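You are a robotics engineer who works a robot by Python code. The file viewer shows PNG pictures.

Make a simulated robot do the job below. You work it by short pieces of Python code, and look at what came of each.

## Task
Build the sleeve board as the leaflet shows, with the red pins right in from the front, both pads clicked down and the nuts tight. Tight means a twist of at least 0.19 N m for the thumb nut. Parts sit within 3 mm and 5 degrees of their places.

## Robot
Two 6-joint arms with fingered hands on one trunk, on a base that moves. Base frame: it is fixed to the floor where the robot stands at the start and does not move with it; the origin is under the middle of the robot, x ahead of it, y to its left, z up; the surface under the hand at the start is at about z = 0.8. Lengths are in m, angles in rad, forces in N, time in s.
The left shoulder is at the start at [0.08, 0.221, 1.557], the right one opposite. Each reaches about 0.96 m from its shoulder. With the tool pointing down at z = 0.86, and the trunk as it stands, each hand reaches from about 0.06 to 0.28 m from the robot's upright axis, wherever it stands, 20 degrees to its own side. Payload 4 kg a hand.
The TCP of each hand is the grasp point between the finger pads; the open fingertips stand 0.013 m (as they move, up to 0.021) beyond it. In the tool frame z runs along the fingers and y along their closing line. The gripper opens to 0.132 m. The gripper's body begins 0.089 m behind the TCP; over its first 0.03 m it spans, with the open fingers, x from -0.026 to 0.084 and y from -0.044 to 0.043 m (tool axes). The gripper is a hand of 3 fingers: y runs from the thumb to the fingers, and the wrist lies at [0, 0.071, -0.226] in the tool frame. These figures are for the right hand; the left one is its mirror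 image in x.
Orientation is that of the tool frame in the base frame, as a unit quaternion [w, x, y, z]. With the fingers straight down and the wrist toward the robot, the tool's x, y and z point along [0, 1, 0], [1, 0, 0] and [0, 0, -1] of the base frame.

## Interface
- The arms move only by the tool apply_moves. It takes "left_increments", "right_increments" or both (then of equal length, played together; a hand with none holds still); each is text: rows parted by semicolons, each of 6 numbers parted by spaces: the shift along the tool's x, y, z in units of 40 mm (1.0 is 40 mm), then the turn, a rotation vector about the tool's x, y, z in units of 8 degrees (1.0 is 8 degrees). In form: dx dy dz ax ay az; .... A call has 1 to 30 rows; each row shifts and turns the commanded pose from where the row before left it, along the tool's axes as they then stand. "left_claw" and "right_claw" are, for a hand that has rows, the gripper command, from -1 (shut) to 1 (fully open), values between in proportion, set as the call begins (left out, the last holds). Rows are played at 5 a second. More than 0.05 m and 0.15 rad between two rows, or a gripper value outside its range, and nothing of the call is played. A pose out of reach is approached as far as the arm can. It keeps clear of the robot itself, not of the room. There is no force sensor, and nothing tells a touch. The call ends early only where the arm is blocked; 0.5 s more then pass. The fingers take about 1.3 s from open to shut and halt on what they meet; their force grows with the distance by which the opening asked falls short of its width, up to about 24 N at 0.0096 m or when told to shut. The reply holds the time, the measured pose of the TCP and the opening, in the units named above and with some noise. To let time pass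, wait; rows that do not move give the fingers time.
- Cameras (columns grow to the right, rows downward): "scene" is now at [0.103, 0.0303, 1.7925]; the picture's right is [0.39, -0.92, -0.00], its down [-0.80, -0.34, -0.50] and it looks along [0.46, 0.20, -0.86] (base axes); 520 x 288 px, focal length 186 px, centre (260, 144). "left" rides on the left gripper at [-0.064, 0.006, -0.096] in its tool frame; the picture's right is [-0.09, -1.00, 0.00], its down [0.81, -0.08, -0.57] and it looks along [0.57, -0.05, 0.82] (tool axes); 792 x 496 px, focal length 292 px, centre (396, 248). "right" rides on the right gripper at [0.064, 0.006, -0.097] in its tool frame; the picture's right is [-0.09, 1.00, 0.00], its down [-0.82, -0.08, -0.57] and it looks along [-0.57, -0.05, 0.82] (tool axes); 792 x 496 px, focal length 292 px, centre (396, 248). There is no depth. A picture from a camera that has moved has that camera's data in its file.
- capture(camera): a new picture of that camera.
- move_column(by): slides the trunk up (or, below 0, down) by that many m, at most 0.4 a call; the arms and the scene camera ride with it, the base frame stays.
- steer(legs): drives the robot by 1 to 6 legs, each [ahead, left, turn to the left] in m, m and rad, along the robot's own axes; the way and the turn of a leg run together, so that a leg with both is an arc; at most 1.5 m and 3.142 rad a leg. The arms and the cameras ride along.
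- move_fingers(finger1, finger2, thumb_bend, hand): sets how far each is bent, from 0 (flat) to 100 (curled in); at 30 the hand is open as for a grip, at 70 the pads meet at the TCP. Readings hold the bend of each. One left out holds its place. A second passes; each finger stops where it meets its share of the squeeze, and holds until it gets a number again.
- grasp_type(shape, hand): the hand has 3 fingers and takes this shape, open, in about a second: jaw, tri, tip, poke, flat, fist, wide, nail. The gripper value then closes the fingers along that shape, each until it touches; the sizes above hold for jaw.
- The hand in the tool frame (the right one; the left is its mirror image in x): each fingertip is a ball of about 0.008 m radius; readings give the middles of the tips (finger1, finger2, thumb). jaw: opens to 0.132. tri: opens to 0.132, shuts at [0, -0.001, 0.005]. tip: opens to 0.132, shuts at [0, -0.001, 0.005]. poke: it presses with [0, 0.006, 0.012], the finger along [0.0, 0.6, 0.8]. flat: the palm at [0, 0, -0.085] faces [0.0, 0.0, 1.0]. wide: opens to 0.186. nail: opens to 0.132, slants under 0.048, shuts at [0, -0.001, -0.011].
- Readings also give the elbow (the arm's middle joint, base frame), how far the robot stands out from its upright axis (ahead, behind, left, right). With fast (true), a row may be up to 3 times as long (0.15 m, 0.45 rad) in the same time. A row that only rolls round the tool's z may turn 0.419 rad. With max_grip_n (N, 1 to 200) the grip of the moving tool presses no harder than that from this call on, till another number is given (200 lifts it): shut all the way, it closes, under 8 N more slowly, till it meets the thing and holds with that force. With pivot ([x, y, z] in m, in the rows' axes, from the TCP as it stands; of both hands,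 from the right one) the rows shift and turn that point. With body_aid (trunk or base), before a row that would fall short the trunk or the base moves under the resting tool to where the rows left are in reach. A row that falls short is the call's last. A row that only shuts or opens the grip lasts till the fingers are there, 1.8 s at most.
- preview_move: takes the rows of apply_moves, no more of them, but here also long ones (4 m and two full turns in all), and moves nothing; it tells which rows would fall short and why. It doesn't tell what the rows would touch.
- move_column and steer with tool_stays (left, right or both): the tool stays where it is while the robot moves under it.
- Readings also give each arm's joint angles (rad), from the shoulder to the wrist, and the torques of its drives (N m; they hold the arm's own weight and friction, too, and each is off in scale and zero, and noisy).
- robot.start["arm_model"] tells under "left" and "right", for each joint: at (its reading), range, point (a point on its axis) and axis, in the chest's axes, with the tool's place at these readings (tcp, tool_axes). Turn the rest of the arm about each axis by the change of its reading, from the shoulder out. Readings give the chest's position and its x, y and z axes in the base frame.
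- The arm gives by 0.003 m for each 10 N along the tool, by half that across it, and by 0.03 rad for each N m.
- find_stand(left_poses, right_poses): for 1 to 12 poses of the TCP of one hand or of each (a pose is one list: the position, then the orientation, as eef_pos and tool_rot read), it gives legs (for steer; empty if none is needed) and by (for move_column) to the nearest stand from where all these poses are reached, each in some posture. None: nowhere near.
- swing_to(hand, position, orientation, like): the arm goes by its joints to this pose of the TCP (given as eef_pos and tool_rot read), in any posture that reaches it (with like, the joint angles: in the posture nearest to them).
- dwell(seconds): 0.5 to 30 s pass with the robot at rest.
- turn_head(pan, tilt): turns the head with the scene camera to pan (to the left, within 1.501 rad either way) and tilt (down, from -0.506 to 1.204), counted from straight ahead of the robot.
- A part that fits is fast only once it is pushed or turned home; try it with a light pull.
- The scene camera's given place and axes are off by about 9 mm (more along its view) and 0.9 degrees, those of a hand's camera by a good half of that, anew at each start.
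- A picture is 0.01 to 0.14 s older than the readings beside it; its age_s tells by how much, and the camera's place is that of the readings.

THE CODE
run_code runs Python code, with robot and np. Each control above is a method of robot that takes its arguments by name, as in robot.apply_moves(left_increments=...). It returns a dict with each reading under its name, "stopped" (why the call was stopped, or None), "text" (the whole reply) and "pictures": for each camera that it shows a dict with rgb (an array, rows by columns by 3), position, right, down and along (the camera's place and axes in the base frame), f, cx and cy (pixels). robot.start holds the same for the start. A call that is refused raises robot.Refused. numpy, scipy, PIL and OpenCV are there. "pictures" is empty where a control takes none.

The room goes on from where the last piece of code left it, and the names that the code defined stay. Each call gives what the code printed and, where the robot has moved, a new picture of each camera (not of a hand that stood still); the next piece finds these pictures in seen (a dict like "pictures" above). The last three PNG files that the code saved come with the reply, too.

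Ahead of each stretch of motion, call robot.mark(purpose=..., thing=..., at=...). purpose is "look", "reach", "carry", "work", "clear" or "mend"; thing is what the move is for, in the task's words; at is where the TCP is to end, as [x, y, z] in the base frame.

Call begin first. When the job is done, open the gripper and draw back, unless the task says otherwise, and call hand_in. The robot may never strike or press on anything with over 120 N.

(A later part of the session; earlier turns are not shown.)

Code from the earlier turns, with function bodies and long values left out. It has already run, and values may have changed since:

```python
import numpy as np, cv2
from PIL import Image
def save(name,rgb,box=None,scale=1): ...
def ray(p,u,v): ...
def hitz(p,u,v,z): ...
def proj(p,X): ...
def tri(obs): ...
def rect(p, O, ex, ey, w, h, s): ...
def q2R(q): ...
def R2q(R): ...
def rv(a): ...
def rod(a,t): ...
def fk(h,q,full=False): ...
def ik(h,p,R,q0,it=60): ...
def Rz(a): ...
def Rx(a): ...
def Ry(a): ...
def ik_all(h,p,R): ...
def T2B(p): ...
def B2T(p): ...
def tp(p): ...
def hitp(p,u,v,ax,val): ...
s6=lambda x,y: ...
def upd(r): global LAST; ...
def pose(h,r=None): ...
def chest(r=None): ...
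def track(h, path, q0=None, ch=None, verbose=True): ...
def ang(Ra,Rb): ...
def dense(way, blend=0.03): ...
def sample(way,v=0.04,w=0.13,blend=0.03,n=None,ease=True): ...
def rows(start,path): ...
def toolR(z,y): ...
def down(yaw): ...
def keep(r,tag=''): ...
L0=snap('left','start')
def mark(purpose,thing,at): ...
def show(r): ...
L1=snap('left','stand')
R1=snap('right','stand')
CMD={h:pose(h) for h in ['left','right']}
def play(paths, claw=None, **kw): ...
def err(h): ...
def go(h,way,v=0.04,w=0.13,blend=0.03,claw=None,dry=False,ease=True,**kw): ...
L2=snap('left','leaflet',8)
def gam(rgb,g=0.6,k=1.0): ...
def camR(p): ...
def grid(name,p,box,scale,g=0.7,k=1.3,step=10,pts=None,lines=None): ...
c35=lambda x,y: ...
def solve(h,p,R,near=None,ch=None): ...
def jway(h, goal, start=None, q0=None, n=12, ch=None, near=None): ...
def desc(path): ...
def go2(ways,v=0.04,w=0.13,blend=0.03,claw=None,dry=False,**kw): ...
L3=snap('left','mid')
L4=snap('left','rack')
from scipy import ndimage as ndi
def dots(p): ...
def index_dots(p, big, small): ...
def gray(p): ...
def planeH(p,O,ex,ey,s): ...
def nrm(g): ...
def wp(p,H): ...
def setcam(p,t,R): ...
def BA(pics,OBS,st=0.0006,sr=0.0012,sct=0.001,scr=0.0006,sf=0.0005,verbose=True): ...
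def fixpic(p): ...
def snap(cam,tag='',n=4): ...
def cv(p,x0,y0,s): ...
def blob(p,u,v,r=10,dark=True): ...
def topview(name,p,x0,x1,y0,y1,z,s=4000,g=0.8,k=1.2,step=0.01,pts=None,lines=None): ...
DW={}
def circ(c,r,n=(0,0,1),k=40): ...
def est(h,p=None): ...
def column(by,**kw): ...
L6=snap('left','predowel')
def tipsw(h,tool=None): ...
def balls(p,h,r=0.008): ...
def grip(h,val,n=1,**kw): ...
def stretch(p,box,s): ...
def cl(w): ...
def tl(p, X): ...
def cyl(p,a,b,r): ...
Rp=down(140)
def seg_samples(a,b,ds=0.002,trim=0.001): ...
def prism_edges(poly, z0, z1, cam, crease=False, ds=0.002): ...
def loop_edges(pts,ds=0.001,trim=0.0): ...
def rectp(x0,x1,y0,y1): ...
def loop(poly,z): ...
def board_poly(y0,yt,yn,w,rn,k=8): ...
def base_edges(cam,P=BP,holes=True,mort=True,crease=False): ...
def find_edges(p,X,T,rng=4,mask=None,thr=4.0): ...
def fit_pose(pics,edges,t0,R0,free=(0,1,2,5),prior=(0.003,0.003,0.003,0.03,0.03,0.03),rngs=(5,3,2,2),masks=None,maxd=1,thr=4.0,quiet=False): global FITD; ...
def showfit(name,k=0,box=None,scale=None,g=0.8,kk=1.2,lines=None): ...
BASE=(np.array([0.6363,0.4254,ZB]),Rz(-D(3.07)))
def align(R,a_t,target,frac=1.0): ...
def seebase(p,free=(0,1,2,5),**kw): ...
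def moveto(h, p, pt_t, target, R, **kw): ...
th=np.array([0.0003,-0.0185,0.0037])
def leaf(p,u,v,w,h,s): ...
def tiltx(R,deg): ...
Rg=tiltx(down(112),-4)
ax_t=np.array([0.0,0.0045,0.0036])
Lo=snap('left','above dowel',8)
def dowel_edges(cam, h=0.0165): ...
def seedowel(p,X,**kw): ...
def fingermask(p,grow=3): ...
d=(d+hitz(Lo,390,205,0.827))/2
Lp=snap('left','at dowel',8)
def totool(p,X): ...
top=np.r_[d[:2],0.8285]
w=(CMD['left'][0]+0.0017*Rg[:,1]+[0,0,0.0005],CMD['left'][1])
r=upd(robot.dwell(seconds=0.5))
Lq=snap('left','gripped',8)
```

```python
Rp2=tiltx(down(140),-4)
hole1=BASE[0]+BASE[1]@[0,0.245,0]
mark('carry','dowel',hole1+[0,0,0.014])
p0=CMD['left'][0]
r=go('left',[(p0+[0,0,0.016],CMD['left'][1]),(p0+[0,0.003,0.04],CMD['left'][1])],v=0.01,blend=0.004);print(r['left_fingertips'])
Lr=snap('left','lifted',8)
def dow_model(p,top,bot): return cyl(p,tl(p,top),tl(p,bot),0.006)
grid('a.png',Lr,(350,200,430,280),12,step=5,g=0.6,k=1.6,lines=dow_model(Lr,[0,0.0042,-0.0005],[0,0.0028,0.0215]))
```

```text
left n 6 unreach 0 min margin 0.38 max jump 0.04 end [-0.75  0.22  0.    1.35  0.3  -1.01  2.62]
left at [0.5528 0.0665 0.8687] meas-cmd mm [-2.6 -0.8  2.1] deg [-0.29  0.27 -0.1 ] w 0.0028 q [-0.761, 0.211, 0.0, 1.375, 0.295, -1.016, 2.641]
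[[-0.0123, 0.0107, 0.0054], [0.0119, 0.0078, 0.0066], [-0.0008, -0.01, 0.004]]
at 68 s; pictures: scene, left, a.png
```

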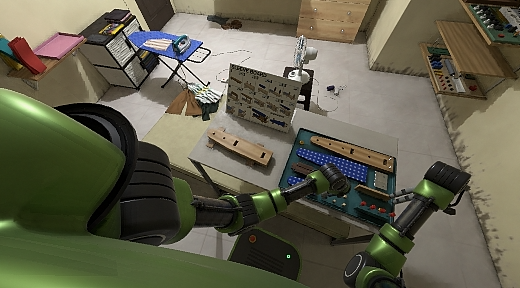

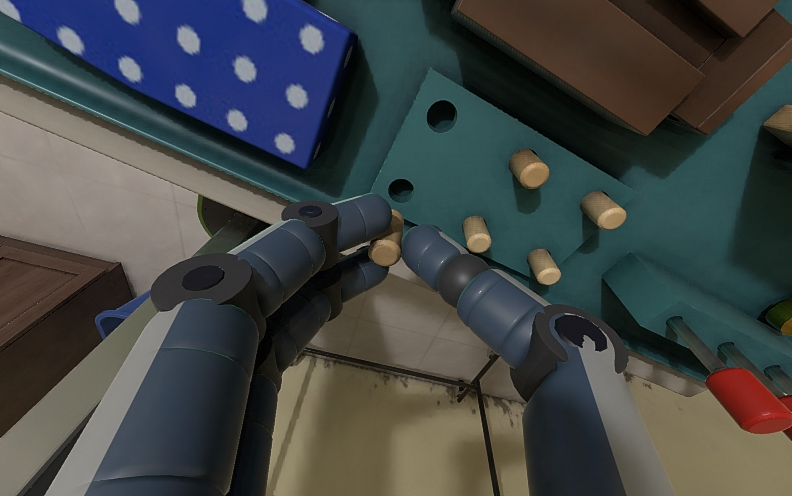

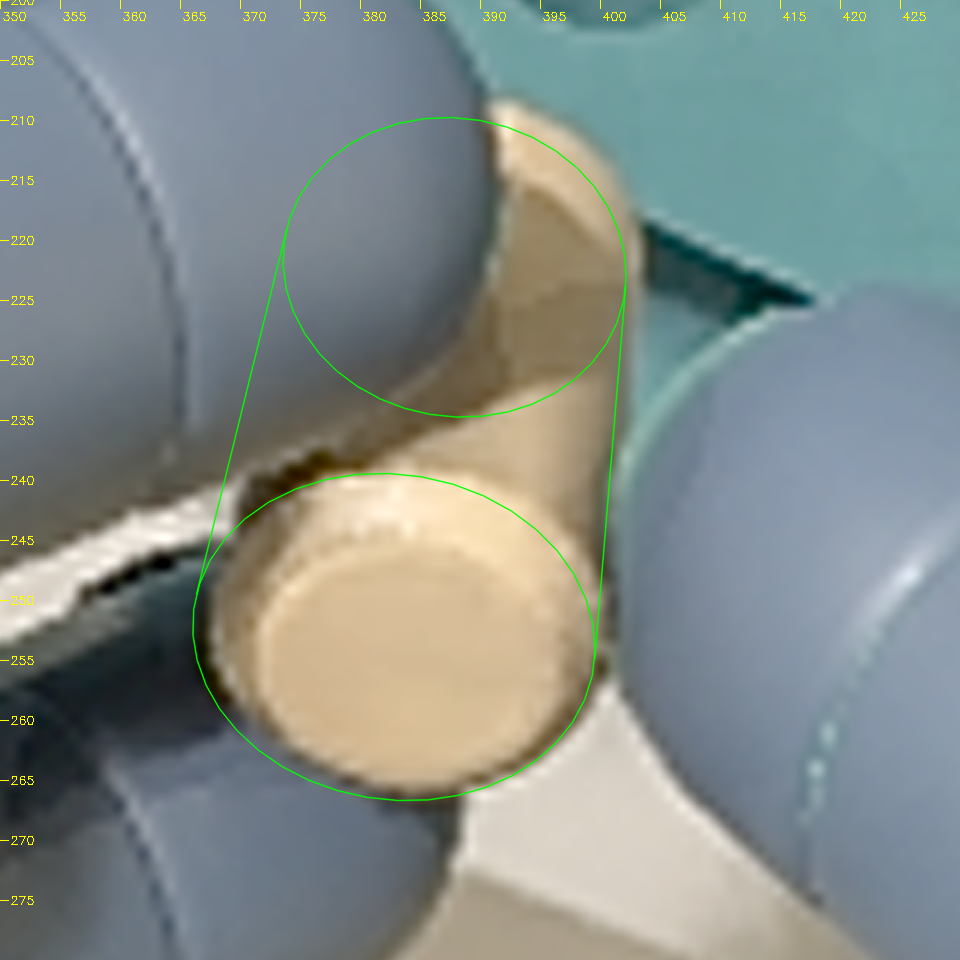

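```python
b_t=np.array([-0.0004,0.0021,0.024])
tgt=hole1+[0,0,0.007]-Rp2@b_t
r=go('left',[(np.array([0.57,0.15,0.92]),tiltx(down(116),-4)),(np.array([0.64,0.60,0.92]),tiltx(down(137),-4)),(tgt+[0,0,0.02],Rp2),(tgt,Rp2)],v=0.045,blend=0.025);print(r['left_joint torques'])
Ls=snap('left','pre hole1',8);t,R=seebase(Ls);hole=t+R@[0,0.245,0];print(t,'dowel-hole mm',(tl(Ls,b_t)-hole)*1e3)
showfit('a.png',lines=[proj(Ls,circ(hole,0.0065))])
grid('b.png',Ls,(350,190,430,280),11,step=5,g=0.6,k=1.3,lines=dow_model(Ls,[0,0.0038,-0.0005],[-0.0004,0.0022,0.0225])+[proj(Ls,circ(hole,0.0065))])
```

```text
left n 16 unreach 0 min margin 0.39 max jump 0.13 end [ 0.58  0.31  0.    1.23  0.61 -1.38  1.8 ]
left at [0.6506 0.6672 0.8709] meas-cmd mm [-1.5 -0.1  0.4] deg [-0.29  0.04 -0.01] w 0.0028 q [0.581, 0.291, 0.0, 1.271, 0.614, -1.396, 1.803]
[-1.06, 16.03, -1.58, 6.98, 0.17, 0.05, 0.01]
fit d mm [0.31 0.55 0.69] deg [0.   0.   0.01] n 380 inl 343 med 0.13 sd [0.12 0.11 0.1  0.48]
[0.6366 0.426  0.8404] dowel-hole mm [-2.0082 -0.9247  6.5428]
at 72 s; pictures: scene, left, a.png, b.png
```

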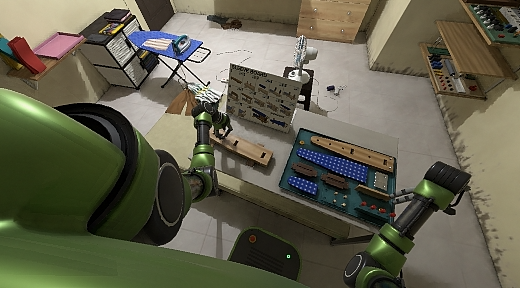

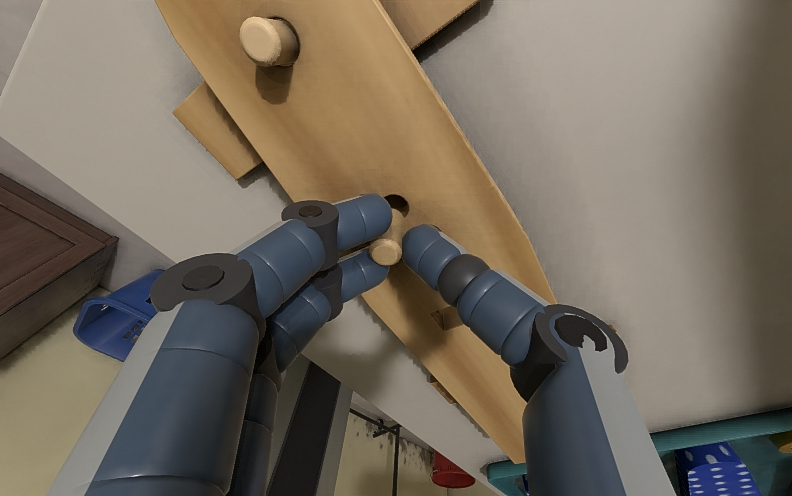

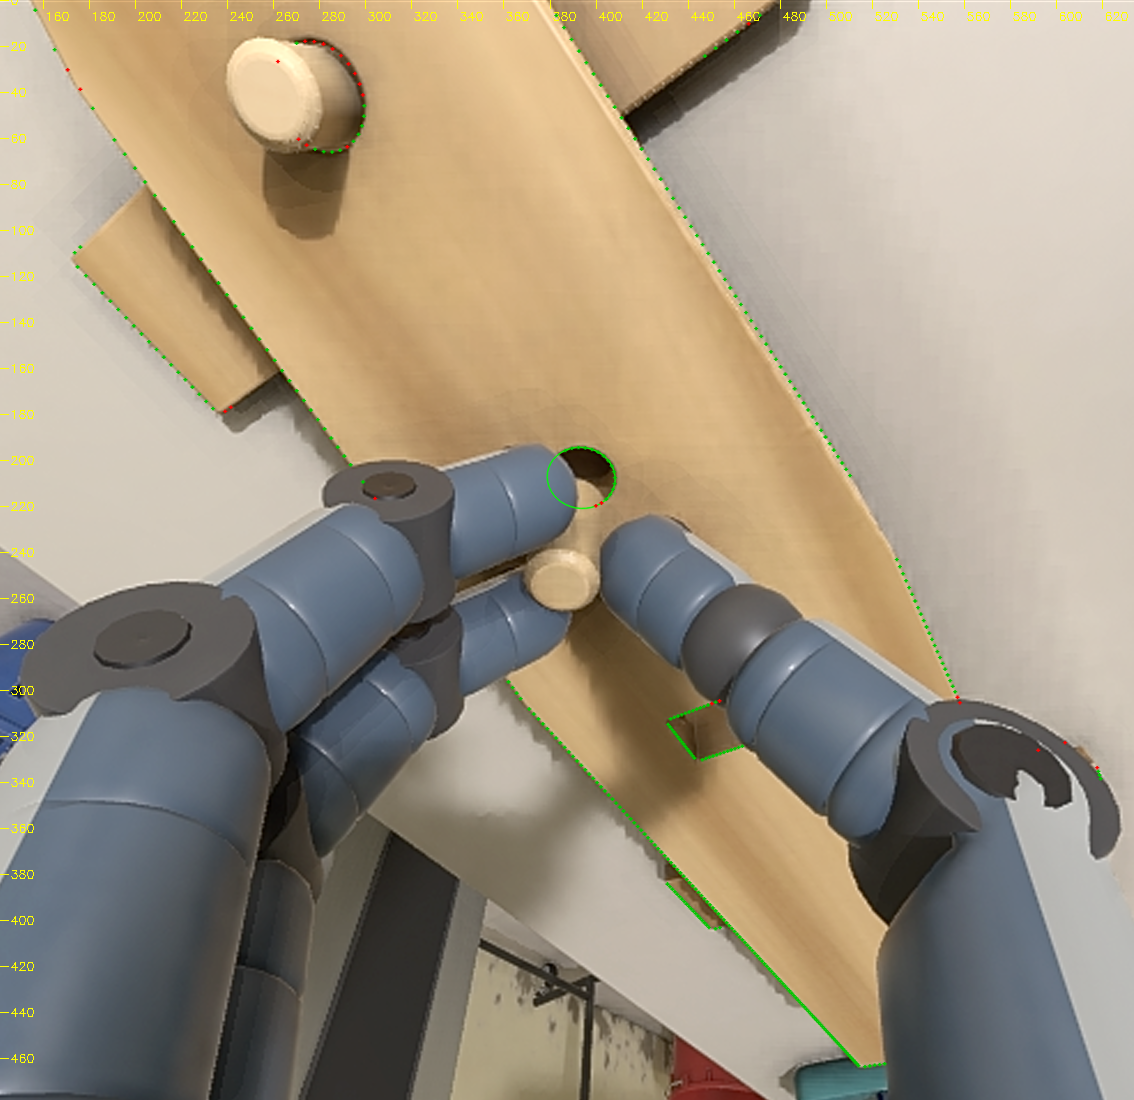

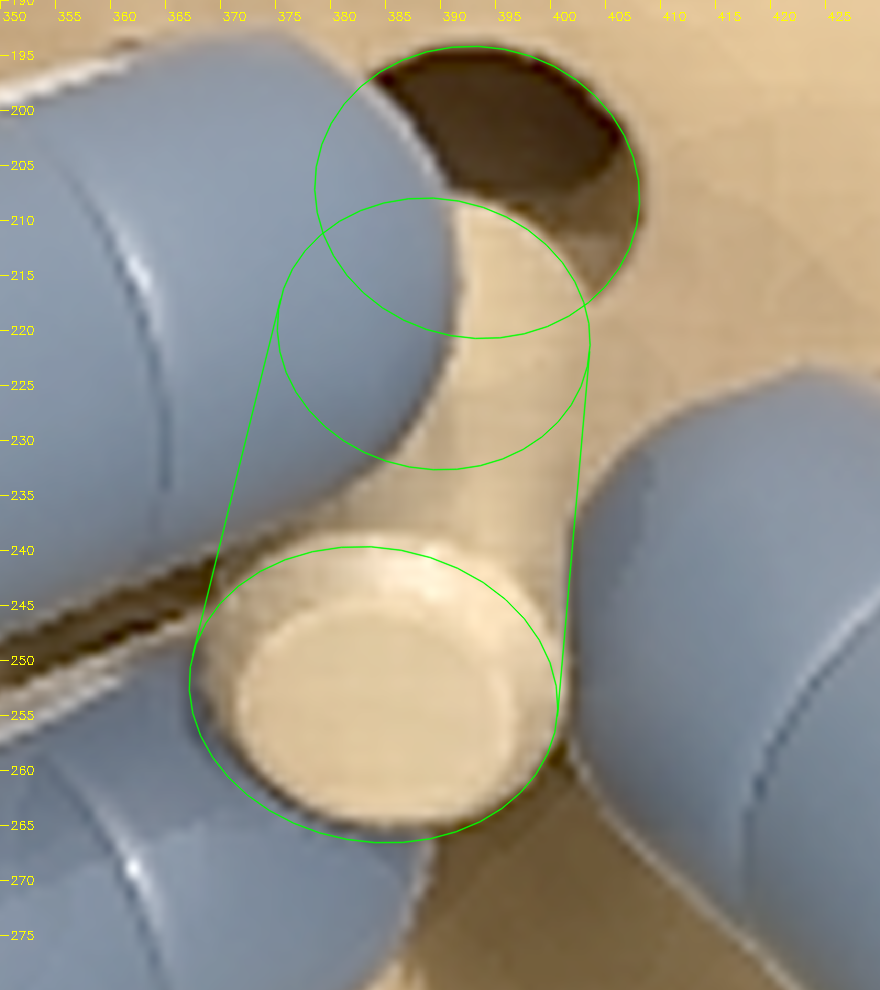

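```python
w1=moveto('left',Ls,b_t,hole+[0,0,0.0025],Rp2);w2=moveto('left',Ls,b_t,hole+[0,0,-0.006],Rp2)
mark('carry','dowel',w2[0])
r=go('left',[w1,w2],v=0.003,blend=0.001);print(r['left_joint torques'],r['left_fingertips'])
Lt=snap('left','in hole1',8);t,R=seebase(Lt);hole=t+R@[0,0.245,0];print('dowel-hole mm',(tl(Lt,b_t)-hole)*1e3)
im1=grid(None,Lt,(350,190,430,285),8,step=10,g=0.6,k=1.3,lines=[proj(Lt,circ(hole,0.0065))])
e=tl(Lt,b_t)-hole
if np.linalg.norm(e[:2])<0.0012 and e[2]<-0.004:
    w3=(CMD['left'][0]+[-e[0]/2,-e[1]/2,-0.010-e[2]-0.006],CMD['left'][1]);mark('work','dowel',w3[0])
    r=go('left',[w3],v=0.003);print(r['left_joint torques'],r['left_fingertips'])
    Lu=snap('left','in hole1',8);t,R=seebase(Lu);hole=t+R@[0,0.245,0];print('dowel-hole mm',(tl(Lu,b_t)-hole)*1e3,'tips over board',tipsw('left',Lu['tool'])[:,2]-hole[2])
    im1=np.hstack([im1,grid(None,Lu,(350,190,430,285),8,step=10,g=0.6,k=1.3,lines=[proj(Lu,circ(hole,0.0065))])])
Image.fromarray(im1).save('a.png')
```

```text
left n 6 unreach 0 min margin 0.63 max jump 0.03 end [ 0.57  0.31  0.    1.2   0.61 -1.34  1.78]
left at [0.653  0.6695 0.8593] meas-cmd mm [-1.1  1.4  1.4] deg [-0.07  0.27 -0.29] w 0.0026 q [0.576, 0.304, 0.0, 1.222, 0.609, -1.361, 1.785]
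[-0.79, 17.07, -1.62, 6.5, 0.31, 0.06, -0.02] [[-0.0123, 0.0107, 0.0054], [0.0117, 0.0098, 0.0047], [-0.0008, -0.01, 0.004]]
fit d mm [ 0.12  1.14 -0.08] deg [0.   0.   0.04] n 391 inl 349 med 0.18 sd [0.13 0.09 0.08 0.5 ]
dowel-hole mm [ 0.9558  0.6294 -4.1349]
left n 6 unreach 0 min margin 0.67 max jump 0.02 end [ 0.57  0.32  0.    1.16  0.62 -1.31  1.76]
left at [0.6552 0.6676 0.8544] meas-cmd mm [ 1.7 -0.2  8.3] deg [-0.22 -0.38 -0.15] w 0.0044 q [0.574, 0.309, 0.0, 1.194, 0.62, -1.337, 1.77]
[-0.04, 10.25, -1.49, 2.17, -0.74, 0.43, -0.26] [[-0.0123, 0.0107, 0.0054], [0.0122, 0.0099, 0.005], [0.0, -0.0091, 0.0031]]
fit d mm [ 0.01  0.96 -0.11] deg [ 0.    0.   -0.08] n 357 inl 315 med 0.21 sd [0.13 0.09 0.08 0.52]
dowel-hole mm [ 2.8242 -0.9377 -9.164 ] tips over board [0.01   0.0102 0.0109]
at 75 s; pictures: scene, left, a.png
```

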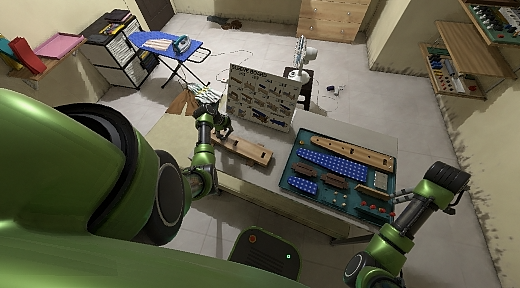

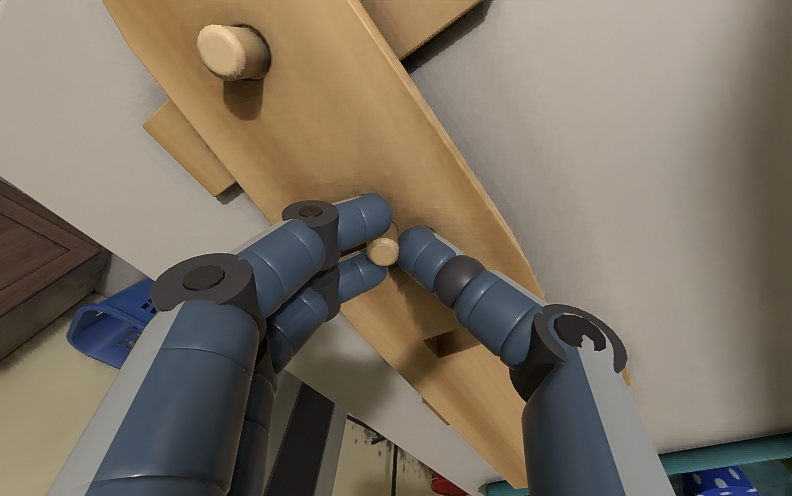

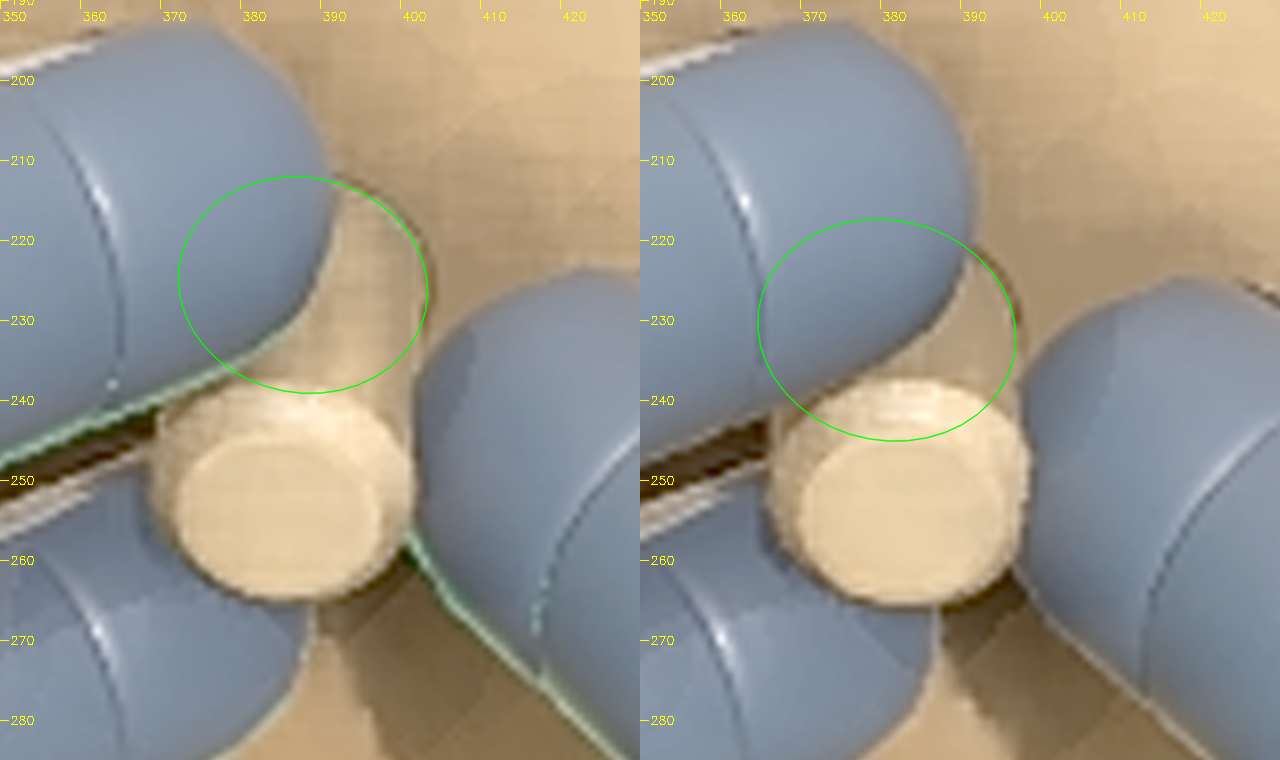

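```python
w=(CMD['left'][0]+[-0.001,0.0,0.011],CMD['left'][1]);mark('work','dowel',w[0])
r=go('left',[w],v=0.004);print(r['left_joint torques'],r['left_fingertips'])
Lv=snap('left','pull',8);t,R=seebase(Lv);hole=t+R@[0,0.245,0];print('dowel-hole mm',(tl(Lv,b_t)-hole)*1e3,'tips over board',tipsw('left',Lv['tool'])[:,2]-hole[2])
Image.fromarray(np.hstack([grid(None,p,(350,190,430,285),8,step=10,g=0.6,k=1.3) for p in (Lu,Lv)])).save('a.png')
```

```text
left n 4 unreach 0 min margin 0.67 max jump 0.04 end [ 0.57  0.32  0.    1.19  0.61 -1.34  1.78]
left at [0.6515 0.6681 0.8571] meas-cmd mm [-1.1  0.3  0. ] deg [-0.11  0.02 -0.14] w 0.0054 q [0.578, 0.3, 0.0, 1.223, 0.613, -1.356, 1.78]
[-1.08, 16.72, -1.54, 6.35, 0.19, -0.05, 0.06] [[-0.0123, 0.0107, 0.0054], [0.012, 0.0081, 0.0052], [0.0007, -0.0139, 0.0055]]
fit d mm [ 0.    0.58 -0.33] deg [0.   0.   0.07] n 396 inl 352 med 0.14 sd [0.13 0.09 0.08 0.49]
dowel-hole mm [-0.0951  0.1671 -6.2941] tips over board [0.0129 0.0129 0.011 ]
at 77 s; pictures: scene, left, a.png
```

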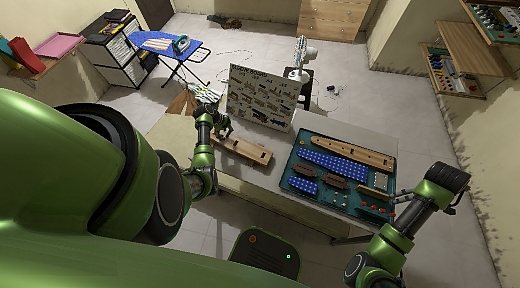

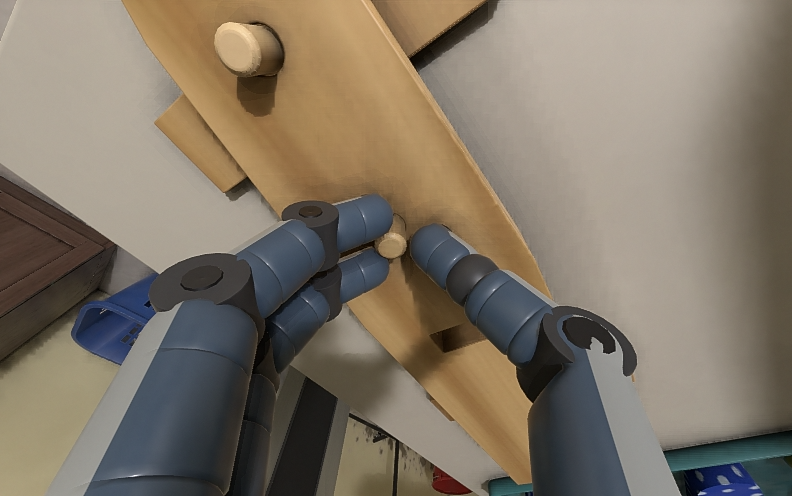

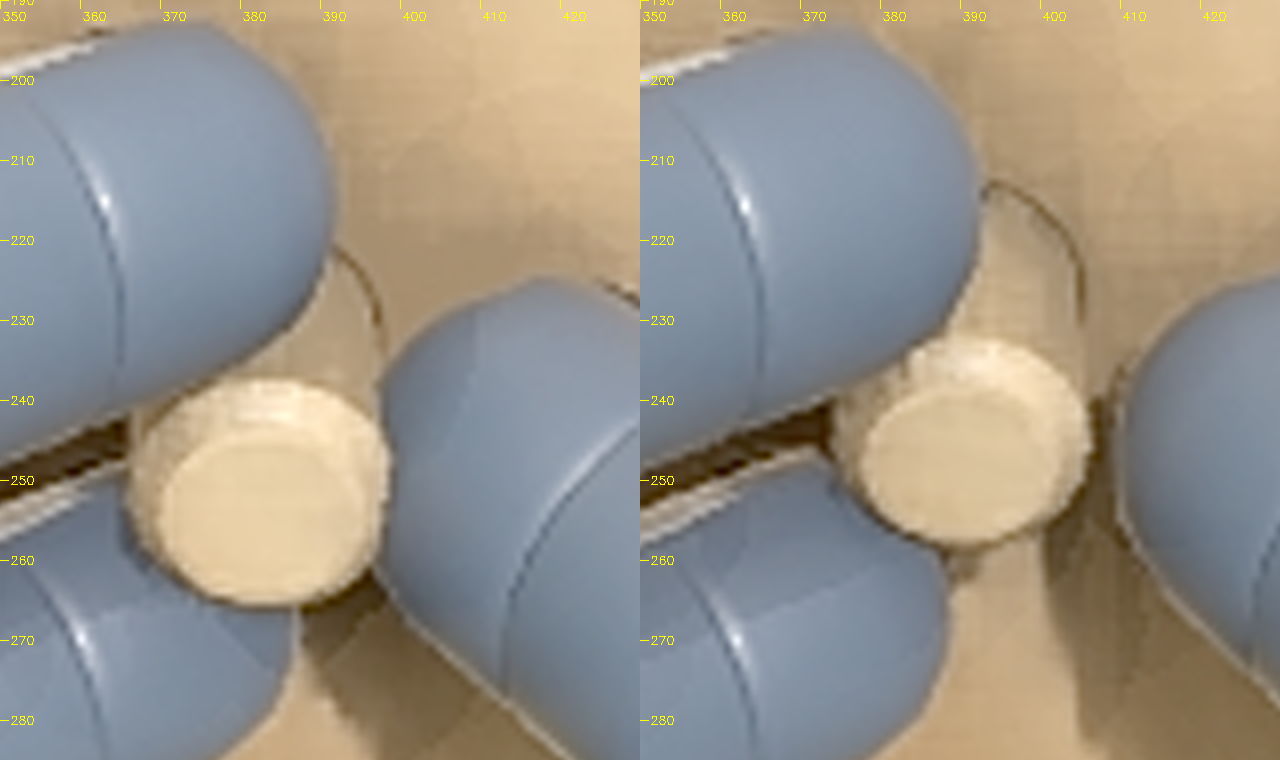

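```python
p0,R0c=CMD['left']
w1=moveto('left',Lv,th,hole+[-0.001,-0.001,0.031],Rp);w2=moveto('left',Lv,th,hole+[-0.002,-0.001,0.016],Rp)
mark('work','dowel',w2[0])
r=play({'left':[(p0,R0c)]*2},{'left':cl(0.018)})
r=go('left',[(p0+[0,0,0.017],Rp),w1,w2],v=0.007,w=0.05,blend=0.003);print(r['left_joint torques'],r['left_fingertips'])
Lw=snap('left','press',8);t,R=seebase(Lw);hole=t+R@[0,0.245,0];print(hole,'tips-hole',(tipsw('left',Lw['tool'])-hole)*1e3)
```

```text
left n 10 unreach 0 min margin 0.59 max jump 0.03 end [ 0.65  0.28  0.    1.24  0.7  -1.38  1.71]
left at [0.6347 0.6804 0.8663] meas-cmd mm [ 0.7 -1.2  7. ] deg [-0.41 -0.71 -0.15] w 0.02 q [0.66, 0.269, 0.0, 1.274, 0.707, -1.408, 1.709]
[0.9, 10.12, -1.49, 1.95, -1.51, 0.21, -0.22] [[-0.0121, 0.017, 0.0049], [0.0114, 0.017, 0.0047], [0.0005, -0.0171, 0.0029]]
fit d mm [-0.33 -0.06 -1.23] deg [ 0.    0.   -0.01] n 403 inl 312 med 0.27 sd [0.12 0.14 0.14 0.5 ]
[0.6491 0.67   0.8385] tips-hole [[-19.51    30.2602  22.9838]
 [-34.6447  12.282   23.1105]
 [ -1.5664  -1.3197  25.4939]]
at 80 s; pictures: scene, left
```

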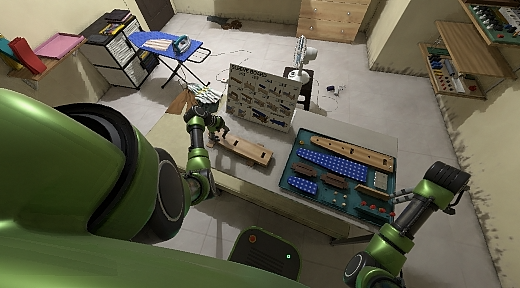

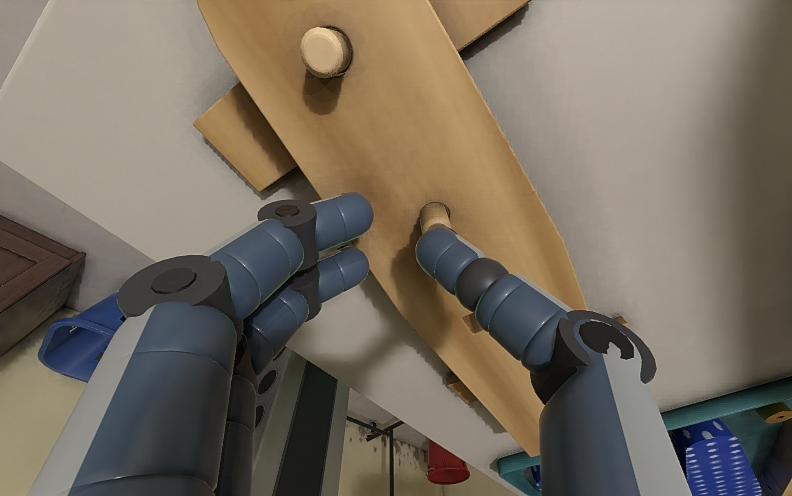

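```python
topview('a.png',L4,0.52,0.70,-0.04,0.29,0.8238,s=4600)
topview('b.png',R1,0.52,0.82,-0.14,0.29,0.8238,s=3500)
topview('c.png',L0,0.52,0.90,-0.05,0.29,0.8238,s=3200)
```

```text
at 80 s; pictures: a.png, b.png, c.png
```

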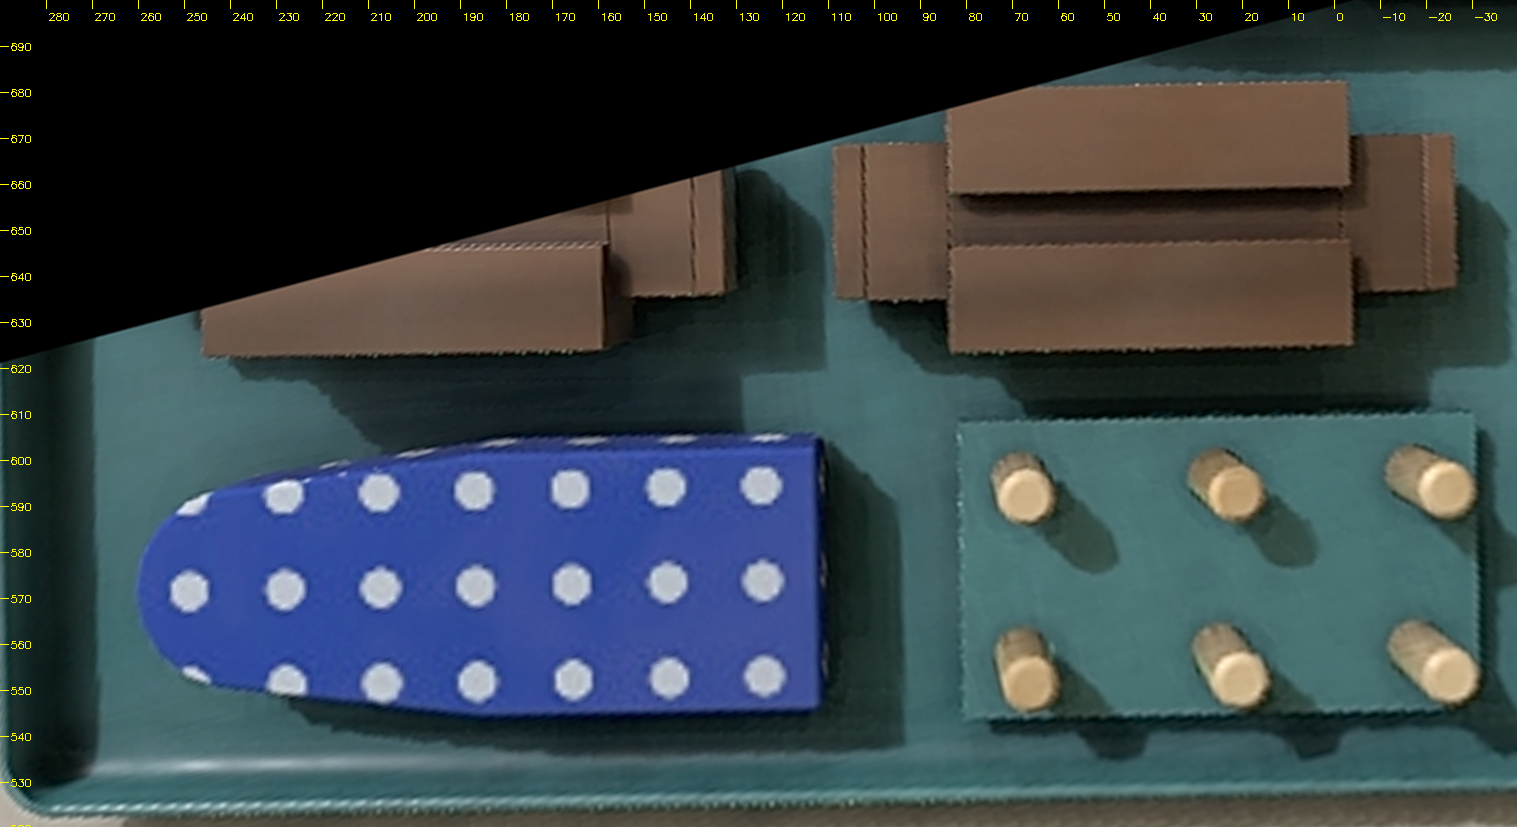

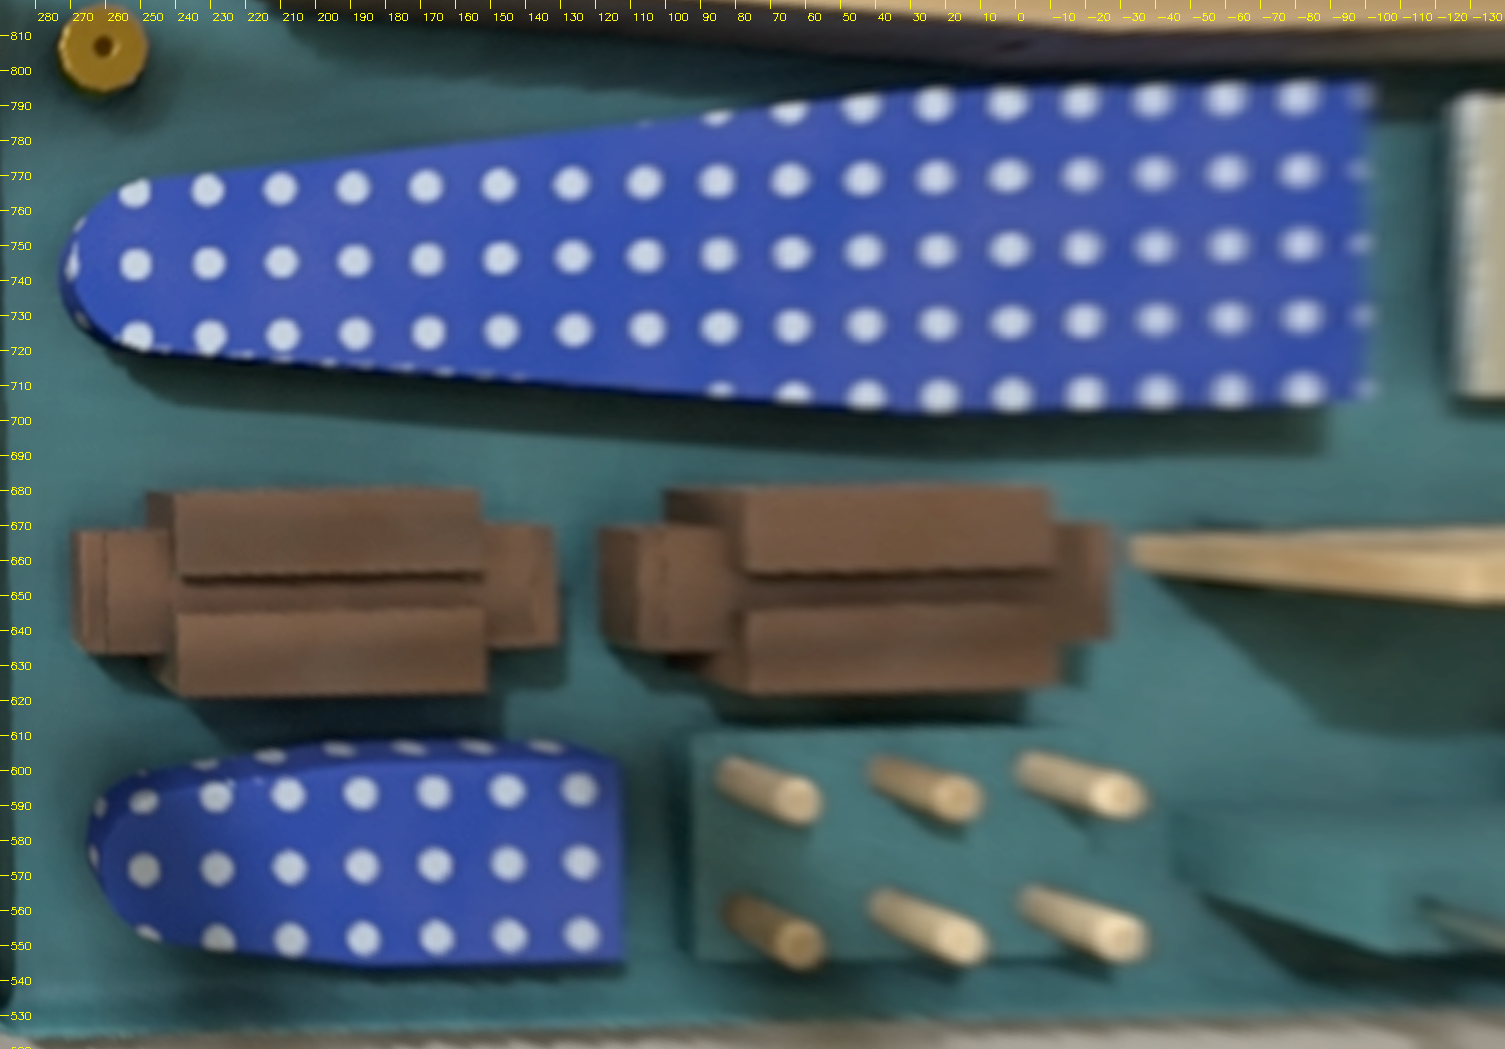

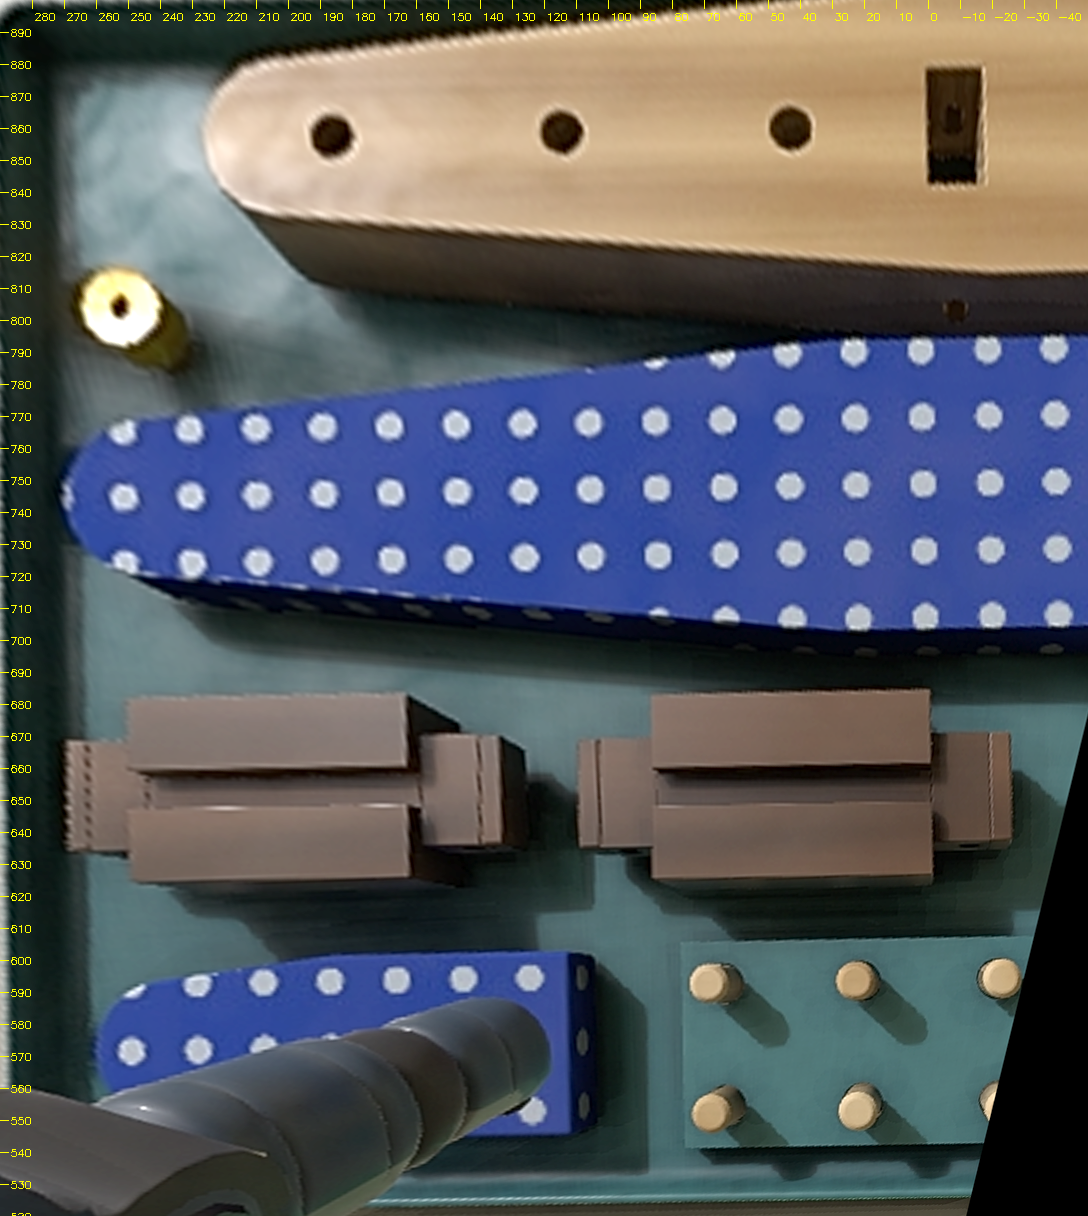

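```python
A=leaf(L2,384,335,0.115,0.085,13000);Image.fromarray(A).save('a.png')
B=leaf(L1,214,82,0.085,0.06,17000);Image.fromarray(B).save('b.png')
C=leaf(L1,331,95,0.12,0.06,13000);Image.fromarray(C).save('c.png')
```

```text
at 80 s; pictures: a.png, b.png, c.png
```

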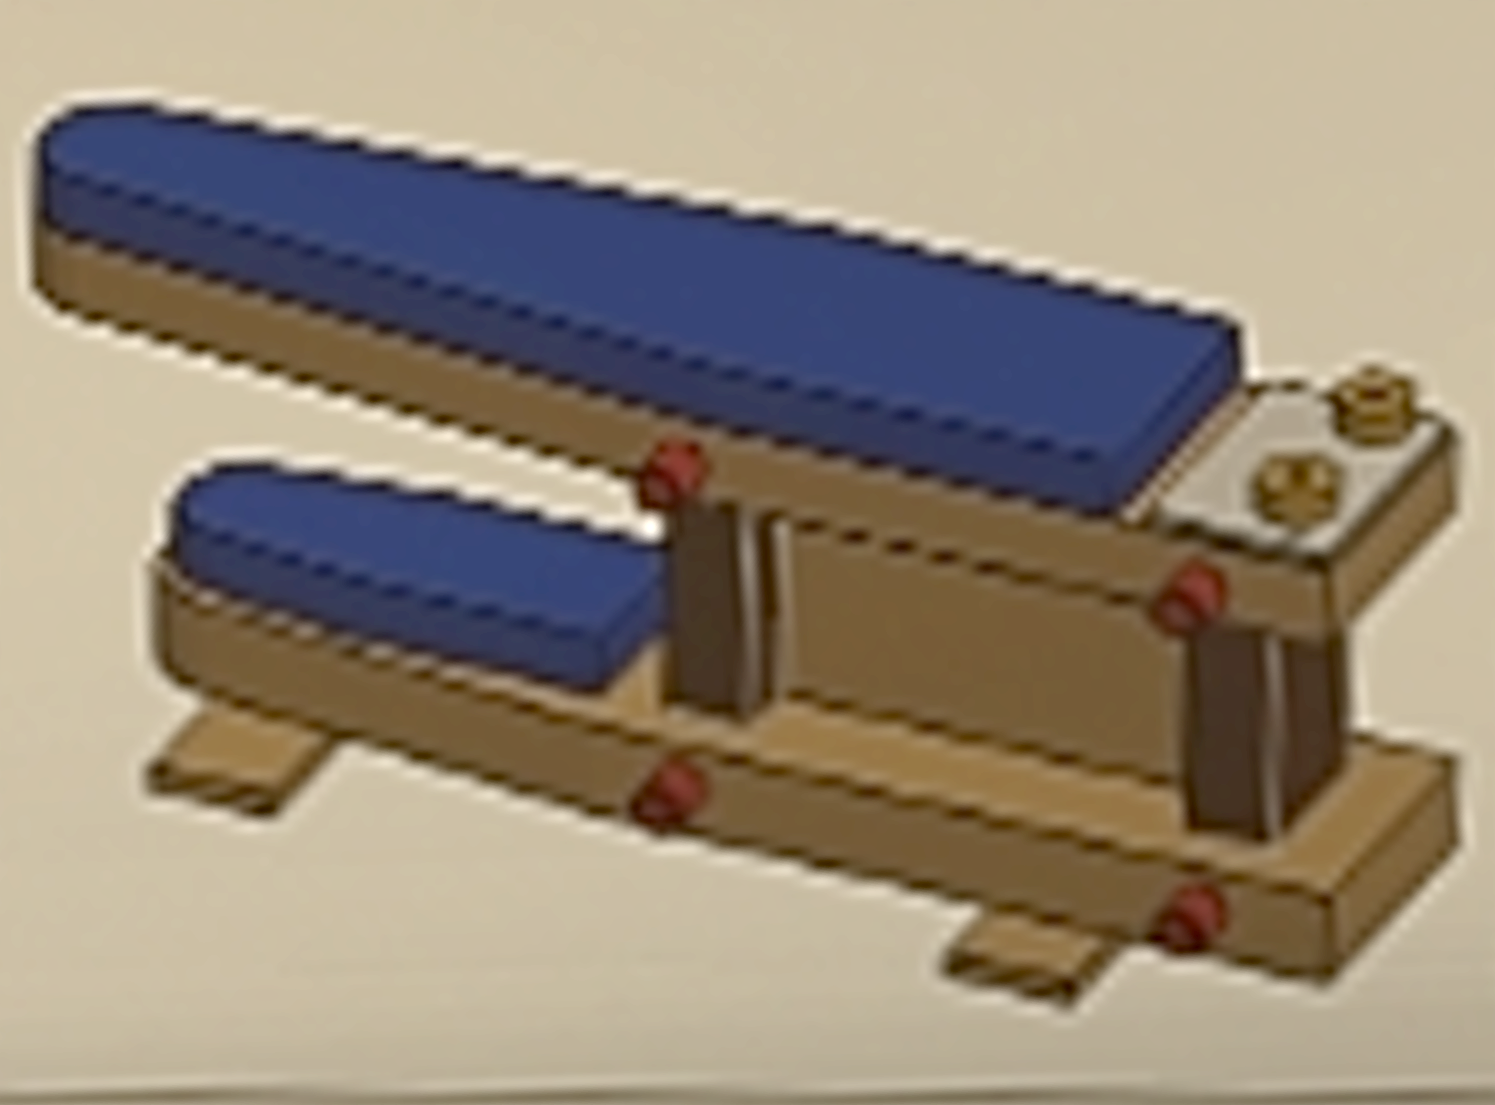

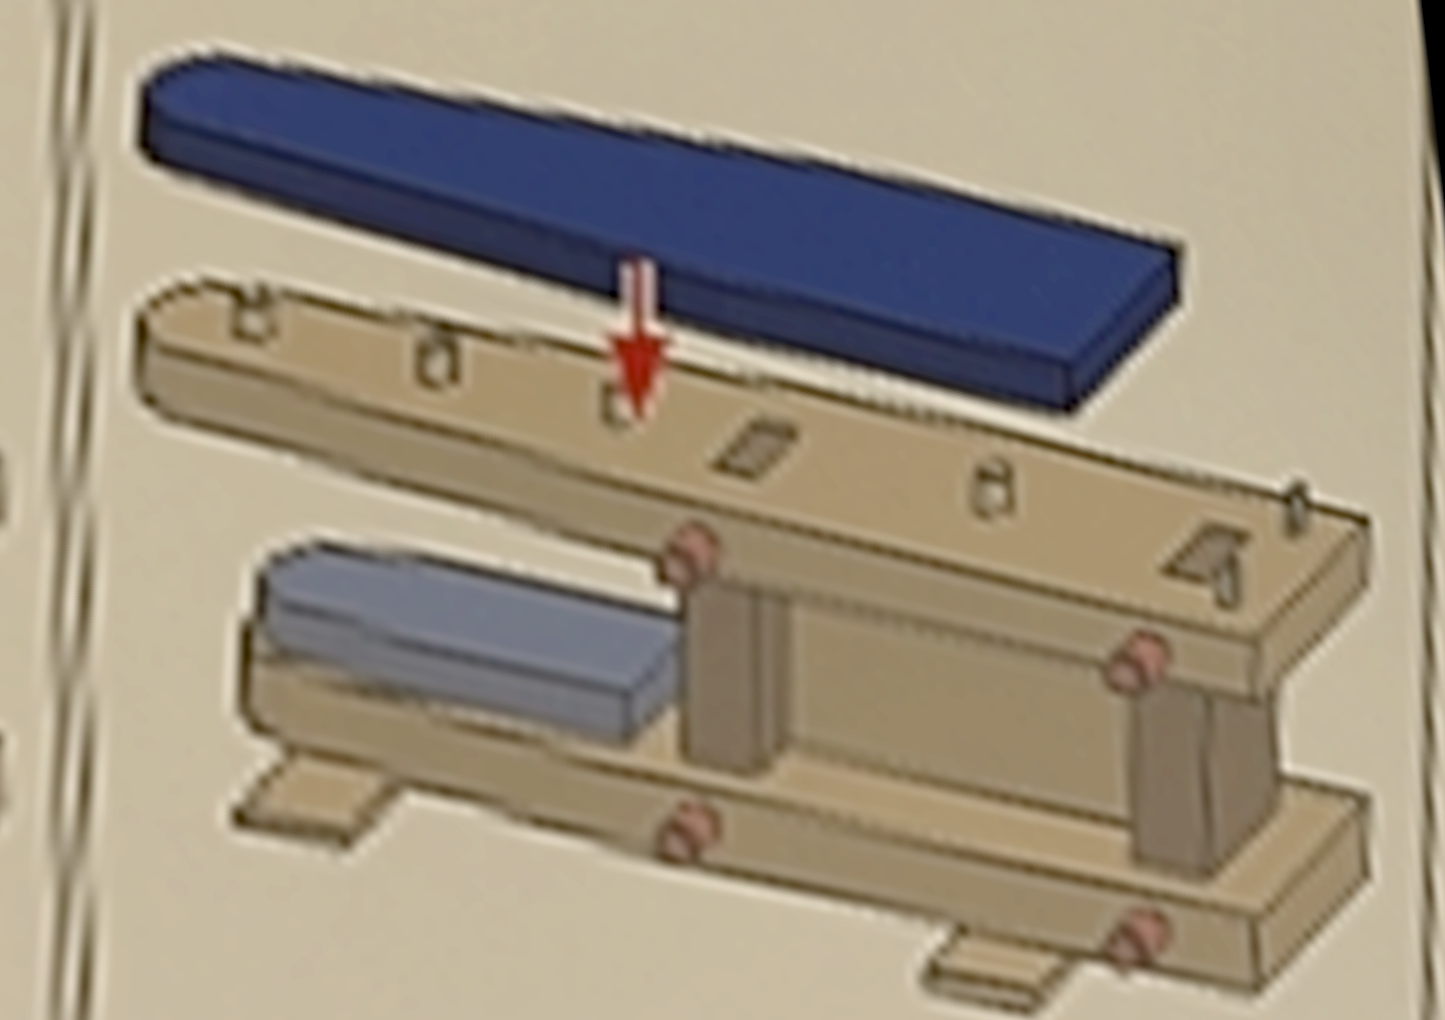

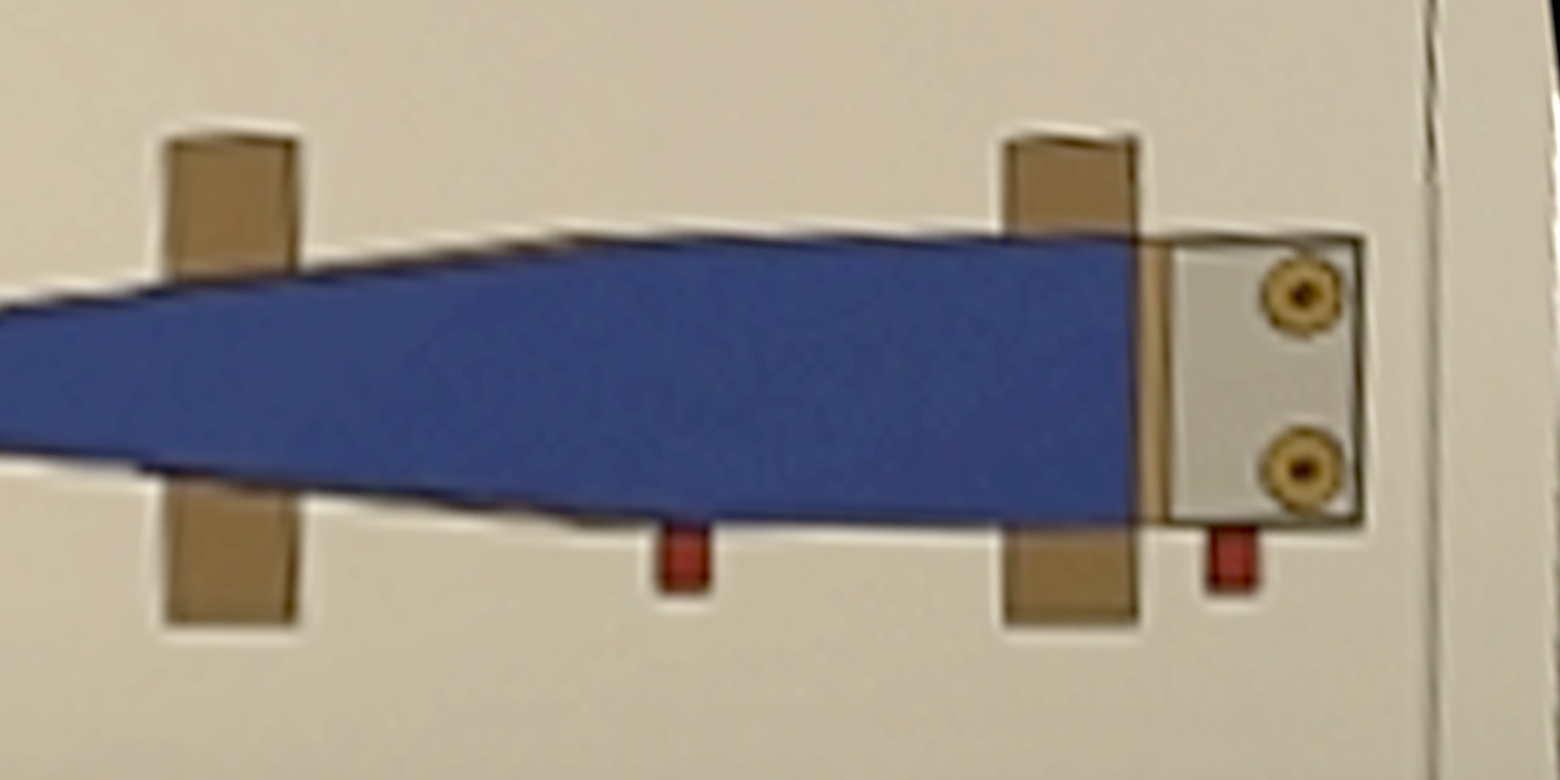

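```python
grid('a.png',L0,(430,20,540,370),4,step=10,g=0.7,k=1.4)
grid('b.png',L6,(290,0,700,200),3.8,step=10,g=0.7,k=1.4)
grid('c.png',L3,(410,170,680,340),5.5,step=10,g=0.7,k=1.4)
```

```text
at 80 s; pictures: a.png, b.png, c.png
```

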